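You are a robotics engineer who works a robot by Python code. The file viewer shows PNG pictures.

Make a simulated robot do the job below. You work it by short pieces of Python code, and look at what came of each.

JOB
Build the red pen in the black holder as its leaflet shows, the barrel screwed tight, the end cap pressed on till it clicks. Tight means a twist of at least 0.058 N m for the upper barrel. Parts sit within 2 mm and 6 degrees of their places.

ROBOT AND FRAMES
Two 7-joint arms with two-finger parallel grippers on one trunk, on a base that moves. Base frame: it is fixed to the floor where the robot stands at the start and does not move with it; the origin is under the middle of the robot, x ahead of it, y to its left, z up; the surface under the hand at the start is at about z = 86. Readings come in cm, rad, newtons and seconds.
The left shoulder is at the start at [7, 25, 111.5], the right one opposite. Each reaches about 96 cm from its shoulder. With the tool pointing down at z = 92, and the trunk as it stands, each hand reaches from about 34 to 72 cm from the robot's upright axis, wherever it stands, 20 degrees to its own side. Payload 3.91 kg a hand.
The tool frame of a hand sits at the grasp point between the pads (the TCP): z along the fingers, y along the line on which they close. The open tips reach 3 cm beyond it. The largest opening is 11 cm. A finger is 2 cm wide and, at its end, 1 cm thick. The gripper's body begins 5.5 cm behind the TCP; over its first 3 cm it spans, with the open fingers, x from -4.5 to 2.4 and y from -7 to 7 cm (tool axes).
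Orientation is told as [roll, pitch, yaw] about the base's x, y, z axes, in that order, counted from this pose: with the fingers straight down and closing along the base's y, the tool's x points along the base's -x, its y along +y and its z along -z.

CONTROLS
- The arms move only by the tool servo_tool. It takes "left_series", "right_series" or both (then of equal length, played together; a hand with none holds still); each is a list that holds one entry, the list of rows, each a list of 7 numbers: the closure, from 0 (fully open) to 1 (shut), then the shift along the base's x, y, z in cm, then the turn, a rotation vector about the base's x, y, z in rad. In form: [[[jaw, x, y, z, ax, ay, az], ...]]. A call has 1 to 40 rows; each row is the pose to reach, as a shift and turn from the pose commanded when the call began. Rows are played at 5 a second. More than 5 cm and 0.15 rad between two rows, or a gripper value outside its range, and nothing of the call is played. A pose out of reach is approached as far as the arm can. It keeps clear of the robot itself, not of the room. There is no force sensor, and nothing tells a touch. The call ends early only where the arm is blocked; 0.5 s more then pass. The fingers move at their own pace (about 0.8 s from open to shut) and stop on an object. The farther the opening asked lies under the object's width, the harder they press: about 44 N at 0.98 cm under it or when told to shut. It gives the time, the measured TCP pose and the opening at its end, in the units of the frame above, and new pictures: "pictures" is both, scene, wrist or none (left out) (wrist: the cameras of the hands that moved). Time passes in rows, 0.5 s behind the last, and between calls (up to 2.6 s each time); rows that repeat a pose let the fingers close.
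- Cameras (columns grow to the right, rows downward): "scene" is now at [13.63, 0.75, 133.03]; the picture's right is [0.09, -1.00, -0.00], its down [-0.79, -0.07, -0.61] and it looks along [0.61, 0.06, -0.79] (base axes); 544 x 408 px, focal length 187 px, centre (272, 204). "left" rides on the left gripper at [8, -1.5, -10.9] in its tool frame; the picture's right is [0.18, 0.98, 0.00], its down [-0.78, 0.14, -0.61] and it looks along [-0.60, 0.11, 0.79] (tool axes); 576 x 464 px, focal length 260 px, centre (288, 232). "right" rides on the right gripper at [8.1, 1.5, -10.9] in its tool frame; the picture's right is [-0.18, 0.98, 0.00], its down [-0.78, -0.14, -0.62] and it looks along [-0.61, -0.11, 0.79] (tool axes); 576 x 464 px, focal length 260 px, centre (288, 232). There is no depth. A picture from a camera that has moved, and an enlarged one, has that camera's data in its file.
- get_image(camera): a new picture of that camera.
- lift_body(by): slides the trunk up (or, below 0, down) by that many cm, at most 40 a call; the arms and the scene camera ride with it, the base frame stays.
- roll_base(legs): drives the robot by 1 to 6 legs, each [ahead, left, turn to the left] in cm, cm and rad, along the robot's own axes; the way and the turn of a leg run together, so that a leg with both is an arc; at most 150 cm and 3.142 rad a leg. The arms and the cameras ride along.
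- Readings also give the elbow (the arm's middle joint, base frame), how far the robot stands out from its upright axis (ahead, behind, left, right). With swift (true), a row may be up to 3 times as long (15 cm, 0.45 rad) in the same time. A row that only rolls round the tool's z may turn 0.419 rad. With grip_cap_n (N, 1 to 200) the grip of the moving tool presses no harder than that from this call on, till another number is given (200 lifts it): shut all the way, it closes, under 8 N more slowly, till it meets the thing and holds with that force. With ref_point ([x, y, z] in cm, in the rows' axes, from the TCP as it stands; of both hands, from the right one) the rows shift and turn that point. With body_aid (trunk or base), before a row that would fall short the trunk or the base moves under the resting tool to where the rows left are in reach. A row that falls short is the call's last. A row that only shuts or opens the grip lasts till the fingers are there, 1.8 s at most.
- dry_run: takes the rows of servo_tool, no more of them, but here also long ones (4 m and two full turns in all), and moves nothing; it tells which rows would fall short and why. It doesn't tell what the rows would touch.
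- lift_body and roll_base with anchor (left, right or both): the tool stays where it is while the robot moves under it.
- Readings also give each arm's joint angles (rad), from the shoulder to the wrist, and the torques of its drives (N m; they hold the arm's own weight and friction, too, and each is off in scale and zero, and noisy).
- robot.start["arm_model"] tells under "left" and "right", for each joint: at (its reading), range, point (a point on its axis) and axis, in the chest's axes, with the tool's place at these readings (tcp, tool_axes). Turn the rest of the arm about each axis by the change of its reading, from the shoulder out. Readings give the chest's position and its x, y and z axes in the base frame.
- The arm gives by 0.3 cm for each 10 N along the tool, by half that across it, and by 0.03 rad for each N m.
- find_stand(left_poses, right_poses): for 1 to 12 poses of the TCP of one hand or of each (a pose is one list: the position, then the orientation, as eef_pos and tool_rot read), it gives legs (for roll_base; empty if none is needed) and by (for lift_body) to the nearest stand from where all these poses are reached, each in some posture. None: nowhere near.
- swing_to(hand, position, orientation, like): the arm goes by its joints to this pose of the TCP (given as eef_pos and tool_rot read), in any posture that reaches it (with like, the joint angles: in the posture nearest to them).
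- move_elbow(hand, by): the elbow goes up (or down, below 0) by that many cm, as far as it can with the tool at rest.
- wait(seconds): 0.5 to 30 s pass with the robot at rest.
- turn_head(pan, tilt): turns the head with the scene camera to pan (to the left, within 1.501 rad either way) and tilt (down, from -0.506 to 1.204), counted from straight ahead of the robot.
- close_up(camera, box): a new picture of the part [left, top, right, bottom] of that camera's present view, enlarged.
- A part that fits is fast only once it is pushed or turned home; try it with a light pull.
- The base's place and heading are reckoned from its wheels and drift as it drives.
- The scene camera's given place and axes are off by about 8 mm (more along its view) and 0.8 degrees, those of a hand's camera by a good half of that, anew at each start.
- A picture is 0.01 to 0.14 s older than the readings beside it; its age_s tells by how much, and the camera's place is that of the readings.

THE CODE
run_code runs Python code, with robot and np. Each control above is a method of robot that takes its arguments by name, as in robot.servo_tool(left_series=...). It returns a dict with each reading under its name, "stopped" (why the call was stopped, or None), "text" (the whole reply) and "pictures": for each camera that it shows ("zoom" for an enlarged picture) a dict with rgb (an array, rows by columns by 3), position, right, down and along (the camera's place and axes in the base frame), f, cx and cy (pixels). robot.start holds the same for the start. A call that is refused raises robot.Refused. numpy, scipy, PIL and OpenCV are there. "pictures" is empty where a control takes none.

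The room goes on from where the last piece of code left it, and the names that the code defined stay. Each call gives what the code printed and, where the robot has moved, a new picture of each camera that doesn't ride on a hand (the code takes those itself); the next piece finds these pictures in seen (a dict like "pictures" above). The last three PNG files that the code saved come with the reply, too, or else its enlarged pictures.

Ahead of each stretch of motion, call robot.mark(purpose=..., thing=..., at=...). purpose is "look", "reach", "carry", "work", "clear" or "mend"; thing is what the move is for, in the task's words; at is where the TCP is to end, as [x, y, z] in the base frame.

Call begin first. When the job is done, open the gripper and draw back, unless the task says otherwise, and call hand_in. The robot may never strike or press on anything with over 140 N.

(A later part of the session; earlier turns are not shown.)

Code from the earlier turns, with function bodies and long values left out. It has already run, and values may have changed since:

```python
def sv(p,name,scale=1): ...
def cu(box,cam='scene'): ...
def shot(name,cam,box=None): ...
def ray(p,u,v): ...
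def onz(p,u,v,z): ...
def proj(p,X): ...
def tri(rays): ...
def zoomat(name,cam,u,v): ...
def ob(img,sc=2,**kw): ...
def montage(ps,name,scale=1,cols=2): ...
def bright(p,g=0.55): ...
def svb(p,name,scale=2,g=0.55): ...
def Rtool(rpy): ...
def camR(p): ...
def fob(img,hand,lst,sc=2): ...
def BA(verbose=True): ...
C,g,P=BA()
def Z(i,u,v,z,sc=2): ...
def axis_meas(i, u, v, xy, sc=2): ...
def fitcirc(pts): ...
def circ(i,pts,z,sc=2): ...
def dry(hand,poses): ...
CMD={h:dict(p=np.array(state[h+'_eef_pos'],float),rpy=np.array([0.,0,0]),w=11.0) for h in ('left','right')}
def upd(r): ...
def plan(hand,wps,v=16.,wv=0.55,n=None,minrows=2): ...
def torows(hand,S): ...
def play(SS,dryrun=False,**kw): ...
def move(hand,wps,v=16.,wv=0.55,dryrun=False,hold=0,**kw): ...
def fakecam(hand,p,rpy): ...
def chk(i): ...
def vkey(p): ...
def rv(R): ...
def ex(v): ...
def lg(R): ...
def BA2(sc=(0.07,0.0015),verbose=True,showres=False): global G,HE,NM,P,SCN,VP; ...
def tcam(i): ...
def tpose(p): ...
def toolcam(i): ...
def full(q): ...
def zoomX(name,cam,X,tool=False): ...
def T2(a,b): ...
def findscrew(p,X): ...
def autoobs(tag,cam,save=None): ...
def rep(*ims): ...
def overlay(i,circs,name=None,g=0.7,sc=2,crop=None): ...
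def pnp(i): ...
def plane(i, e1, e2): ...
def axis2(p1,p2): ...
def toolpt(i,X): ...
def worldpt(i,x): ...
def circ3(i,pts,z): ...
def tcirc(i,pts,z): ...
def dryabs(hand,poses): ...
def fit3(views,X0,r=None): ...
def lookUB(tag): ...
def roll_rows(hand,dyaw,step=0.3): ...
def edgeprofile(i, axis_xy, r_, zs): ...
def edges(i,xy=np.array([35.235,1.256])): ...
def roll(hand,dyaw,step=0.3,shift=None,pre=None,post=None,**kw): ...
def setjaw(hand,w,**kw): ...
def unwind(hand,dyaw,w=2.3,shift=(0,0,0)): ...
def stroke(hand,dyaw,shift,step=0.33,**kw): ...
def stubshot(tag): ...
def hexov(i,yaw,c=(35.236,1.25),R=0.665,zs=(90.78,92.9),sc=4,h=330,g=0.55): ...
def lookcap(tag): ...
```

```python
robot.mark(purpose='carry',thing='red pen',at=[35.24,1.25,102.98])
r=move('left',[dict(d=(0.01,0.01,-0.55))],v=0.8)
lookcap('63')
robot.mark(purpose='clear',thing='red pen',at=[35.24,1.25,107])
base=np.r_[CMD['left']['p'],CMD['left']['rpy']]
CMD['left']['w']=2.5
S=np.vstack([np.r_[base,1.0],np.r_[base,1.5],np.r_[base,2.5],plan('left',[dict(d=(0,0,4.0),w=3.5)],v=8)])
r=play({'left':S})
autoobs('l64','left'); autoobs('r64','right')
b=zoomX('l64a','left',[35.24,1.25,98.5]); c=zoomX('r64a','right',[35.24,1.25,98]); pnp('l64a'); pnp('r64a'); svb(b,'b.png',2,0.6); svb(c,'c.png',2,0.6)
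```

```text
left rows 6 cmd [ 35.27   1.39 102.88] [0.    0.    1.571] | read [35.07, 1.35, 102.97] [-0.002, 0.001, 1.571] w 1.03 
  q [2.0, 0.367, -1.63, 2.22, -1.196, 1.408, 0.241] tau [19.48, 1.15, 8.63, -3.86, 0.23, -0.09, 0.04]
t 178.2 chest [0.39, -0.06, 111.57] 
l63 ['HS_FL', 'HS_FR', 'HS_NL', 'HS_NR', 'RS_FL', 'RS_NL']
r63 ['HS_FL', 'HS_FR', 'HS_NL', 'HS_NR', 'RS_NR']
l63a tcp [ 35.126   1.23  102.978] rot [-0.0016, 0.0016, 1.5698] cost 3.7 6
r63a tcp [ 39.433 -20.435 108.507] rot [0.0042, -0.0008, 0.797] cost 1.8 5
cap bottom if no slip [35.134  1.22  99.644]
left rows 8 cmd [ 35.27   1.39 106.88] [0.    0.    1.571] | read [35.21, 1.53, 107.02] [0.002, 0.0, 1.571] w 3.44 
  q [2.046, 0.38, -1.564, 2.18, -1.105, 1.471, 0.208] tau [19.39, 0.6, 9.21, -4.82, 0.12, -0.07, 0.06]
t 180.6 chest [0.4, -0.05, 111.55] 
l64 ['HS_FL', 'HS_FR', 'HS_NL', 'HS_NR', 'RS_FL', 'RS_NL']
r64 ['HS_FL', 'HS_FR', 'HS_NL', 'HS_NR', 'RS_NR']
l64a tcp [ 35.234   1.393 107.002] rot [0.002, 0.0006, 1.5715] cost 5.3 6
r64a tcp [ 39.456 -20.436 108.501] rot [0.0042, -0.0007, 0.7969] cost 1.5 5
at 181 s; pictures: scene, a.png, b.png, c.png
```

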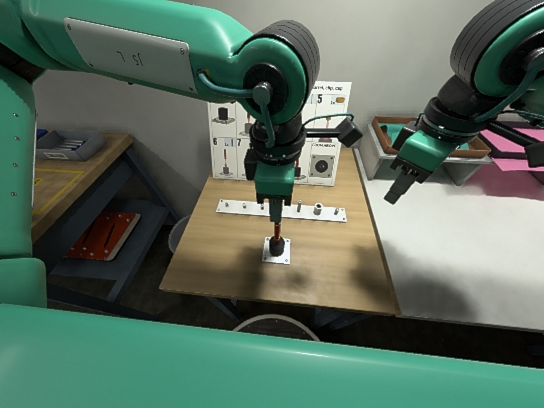

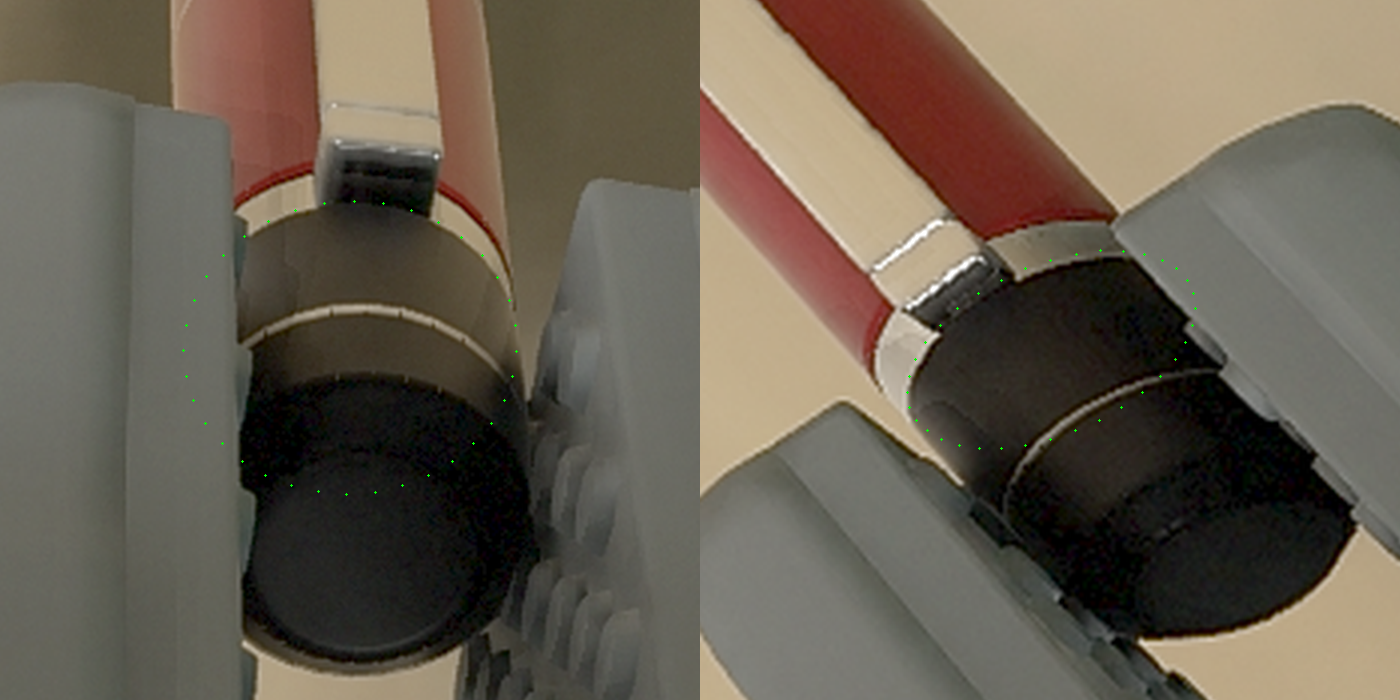

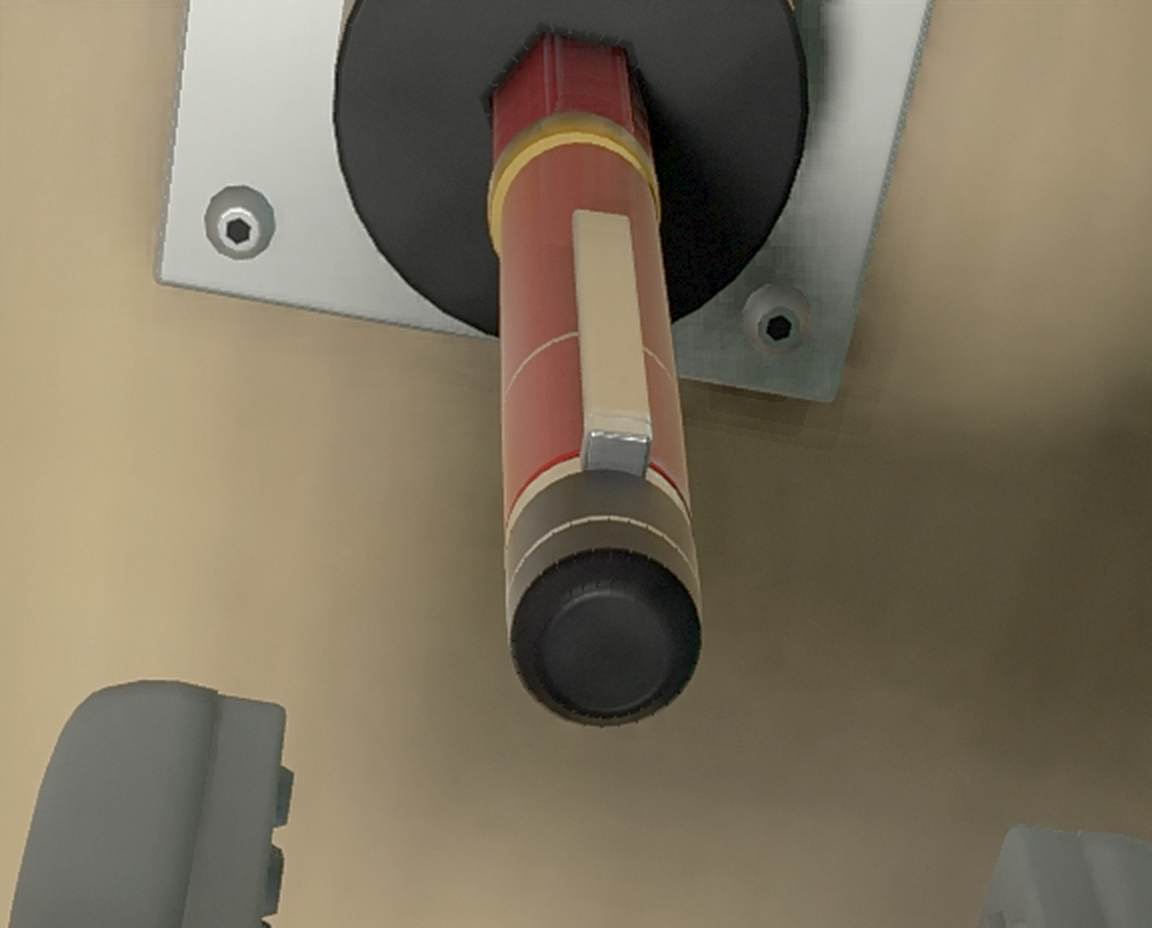

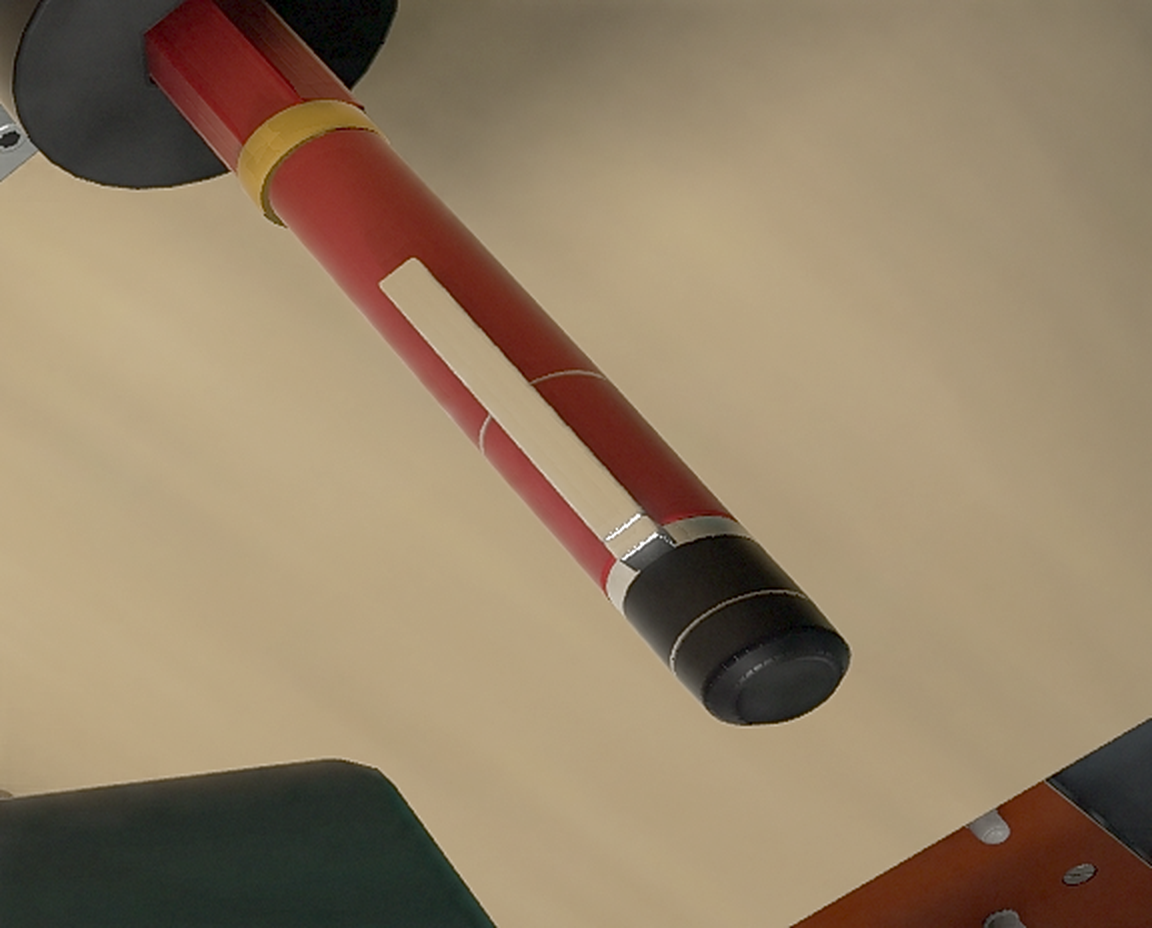

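```python
print('cap top',T2(('l64a',607,652),('r64a',788,688)),'holder',P['HOLE'])
Xl,e=fit3([('l64a',[(512,580),(550,535),(603,518),(660,535),(695,580)]),('r64a',[(672,660),(690,628),(730,601),(780,591),(806,597)])],[35.2,1.25,100.35],0.572); print('cap line',Xl,e)
Xm,e=fit3([('l64a',[(508,392),(535,352),(575,335),(648,353),(674,380)]),('r64a',[(481,447),(490,419),(535,381),(570,372),(600,377)])],[35.2,1.25,97.45],0.6); print('barrel line',Xm,e)
k1=T2(('l64a',651,437),('r64a',660,531))[0]; k2=T2(('l64a',589,432),('r64a',622,560))[0]
b1=T2(('l64a',629,215),('r64a',415,257))[0]; b2=T2(('l64a',573,211),('r64a',379,284))[0]; print(k1,k2,b1,b2)
ax=lambda z: Xm[:2]+(Xl[:2]-Xm[:2])*(z-Xm[2])/(Xl[2]-Xm[2])
for a_,b_ in ((k1,k2),(b1,b2)):
    m=(a_+b_)/2; d=m[:2]-ax(m[2]); print('clip dir',np.degrees(np.arctan2(d[1],d[0])),np.linalg.norm(d))
zoomX('r64h','right',[35.24,1.25,92.5]); zoomX('l64h','left',[35.24,1.25,92.5]); print(edges('r64h'))
montage([hexov('r64h',0,c=ax(92)),hexov('l64h',0,c=ax(92))],'b.png')
```

```text
cap top (array([ 35.218,   1.278, 100.961]), 0.011) holder [35.236  1.245 90.731]
cap line [ 35.223   1.287 100.376] 0.012267883387079515
barrel line [35.221  1.281 97.428] 0.027127748947797348
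[35.066  0.477 99.639] [35.438  0.509 99.646] [35.062  0.452 95.655] [35.452  0.507 95.611]
clip dir -87.86364677888477 0.7929478736106852
clip dir -87.30914867966459 0.798028407936257
(np.float64(92.87), np.float64(93.44), np.float64(0.57))
at 181 s; pictures: b.png
```

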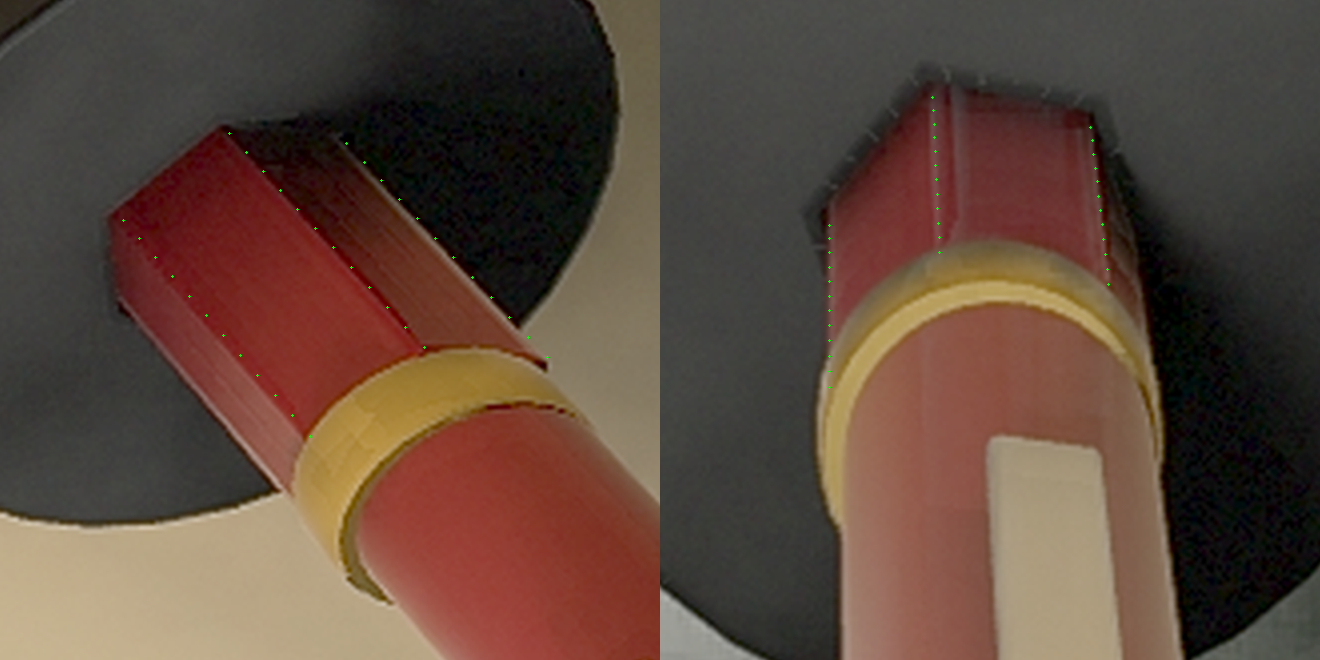

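```python
robot.mark(purpose='clear',thing='red pen',at=[39,18,112])
SL=plan('left',[dict(p=(39,18,112),w=11)])
SR=plan('right',[dict(w=11)],n=len(SL))
r=play({'left':SL,'right':SR})
z=shot('fin','scene',[205,175,355,287.5]); sv(z,'a.png',2)
autoobs('r65','right'); c=zoomX('r65a','right',[35.24,1.25,97]); pnp('r65a'); svb(c,'b.png',2,0.7)
print(proj(tcam('r65a'),[35.218,1.278,100.961])*2)
```

```text
left rows 8 cmd [ 39.  18. 112.] [0.    0.    1.571] | read [39.1, 17.92, 112.07] [0.0, 0.001, 1.569] w 11.02 
  q [2.073, 0.85, -1.513, 2.22, -1.042, 1.703, -0.155] tau [17.34, -3.84, 9.04, -4.58, 0.1, -0.2, 0.06]
right rows 8 cmd [ 39.5 -20.5 108.5] [0.  0.  0.8] | read [39.45, -20.26, 108.52] [0.003, -0.002, 0.797] w 11.01 
  q [1.785, 0.909, -1.286, 2.271, -1.169, 1.82, -2.508] tau [10.96, -1.44, 4.2, -3.92, 0.07, -0.06, -0.22]
t 183.3 chest [0.46, -0.02, 111.58] 
r65 ['HS_NL', 'HS_NR', 'RS_FR', 'RS_NR']
r65a tcp [ 39.5   -20.369 108.488] rot [0.0026, -0.0008, 0.7965] cost 0.9 4
[843.78  767.569]
at 183 s; pictures: scene, a.png, b.png
```

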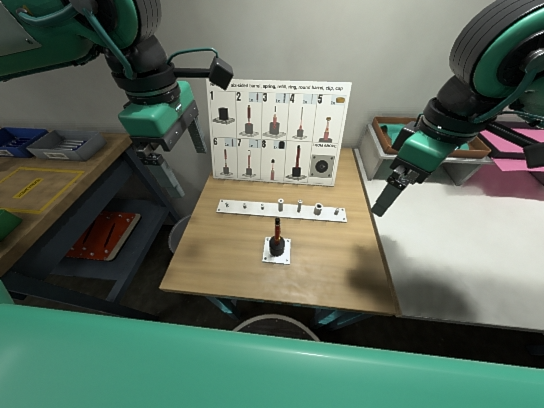

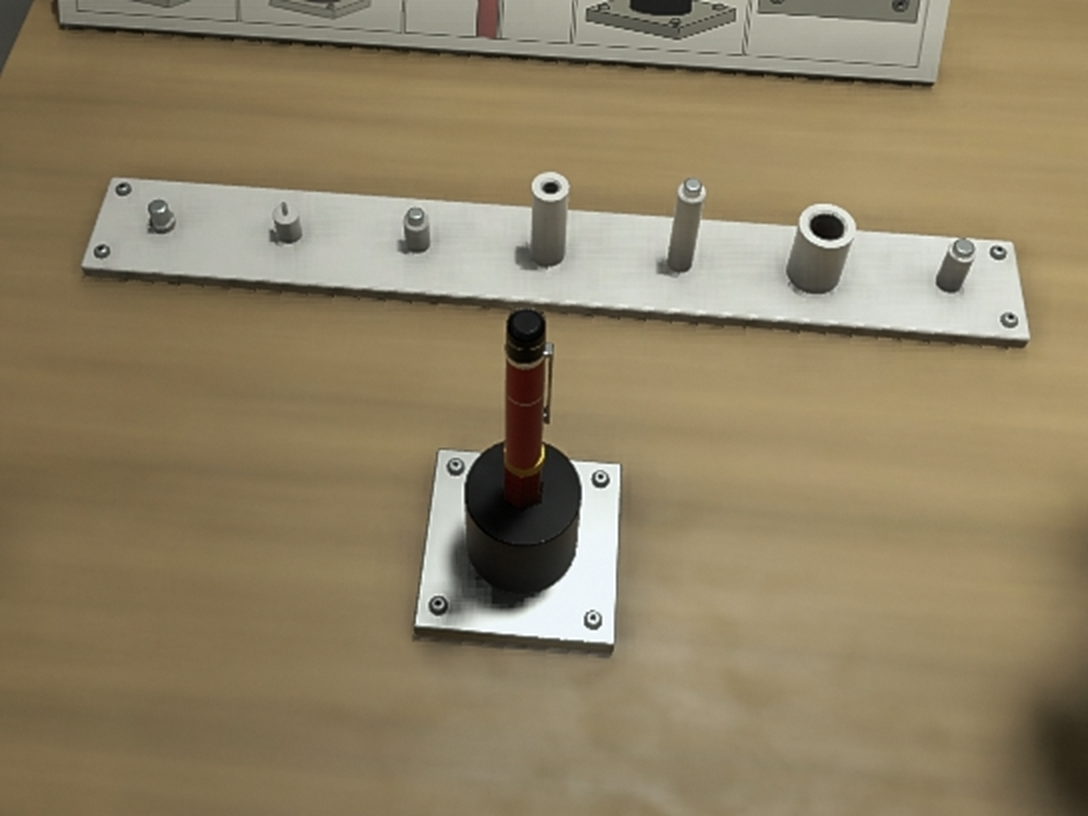

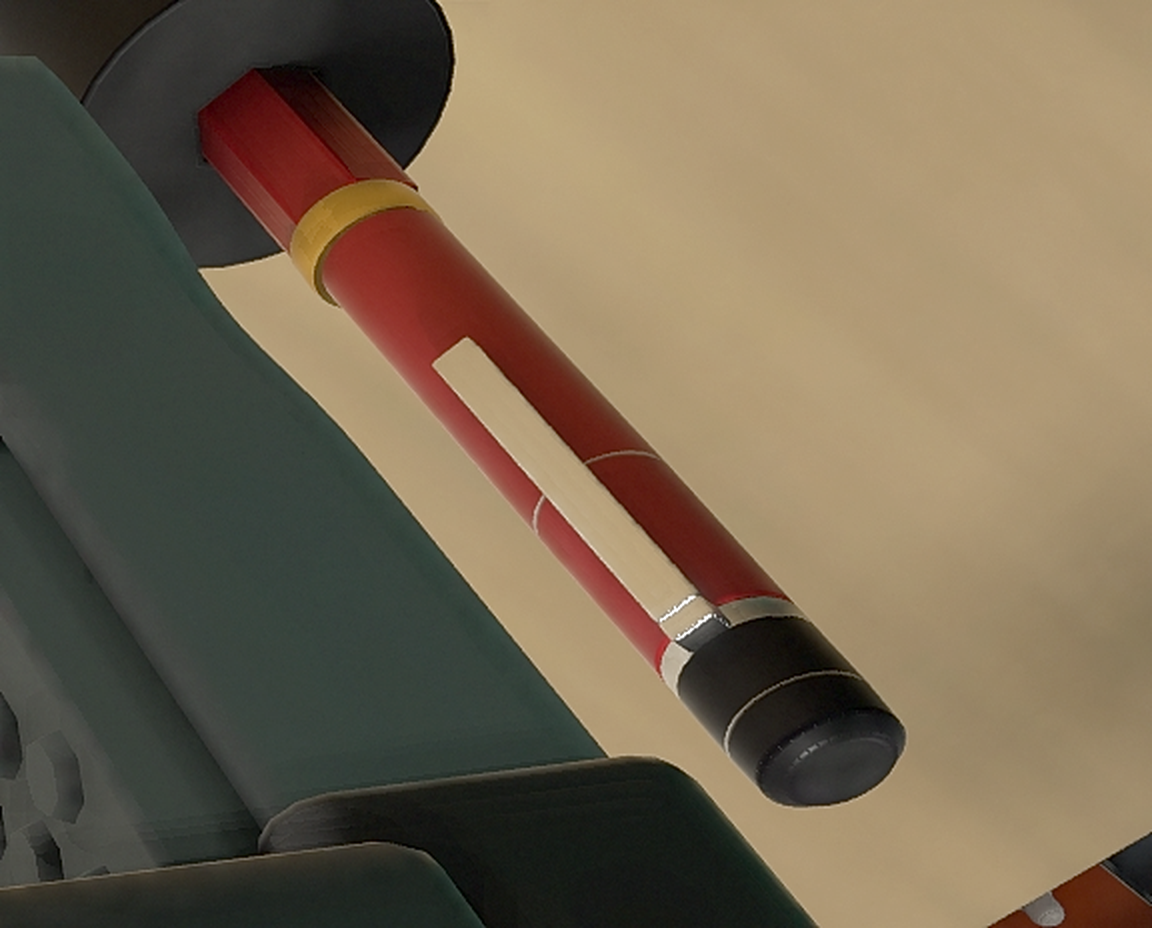

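Request:
hand_in()

```text
Handed in.
```

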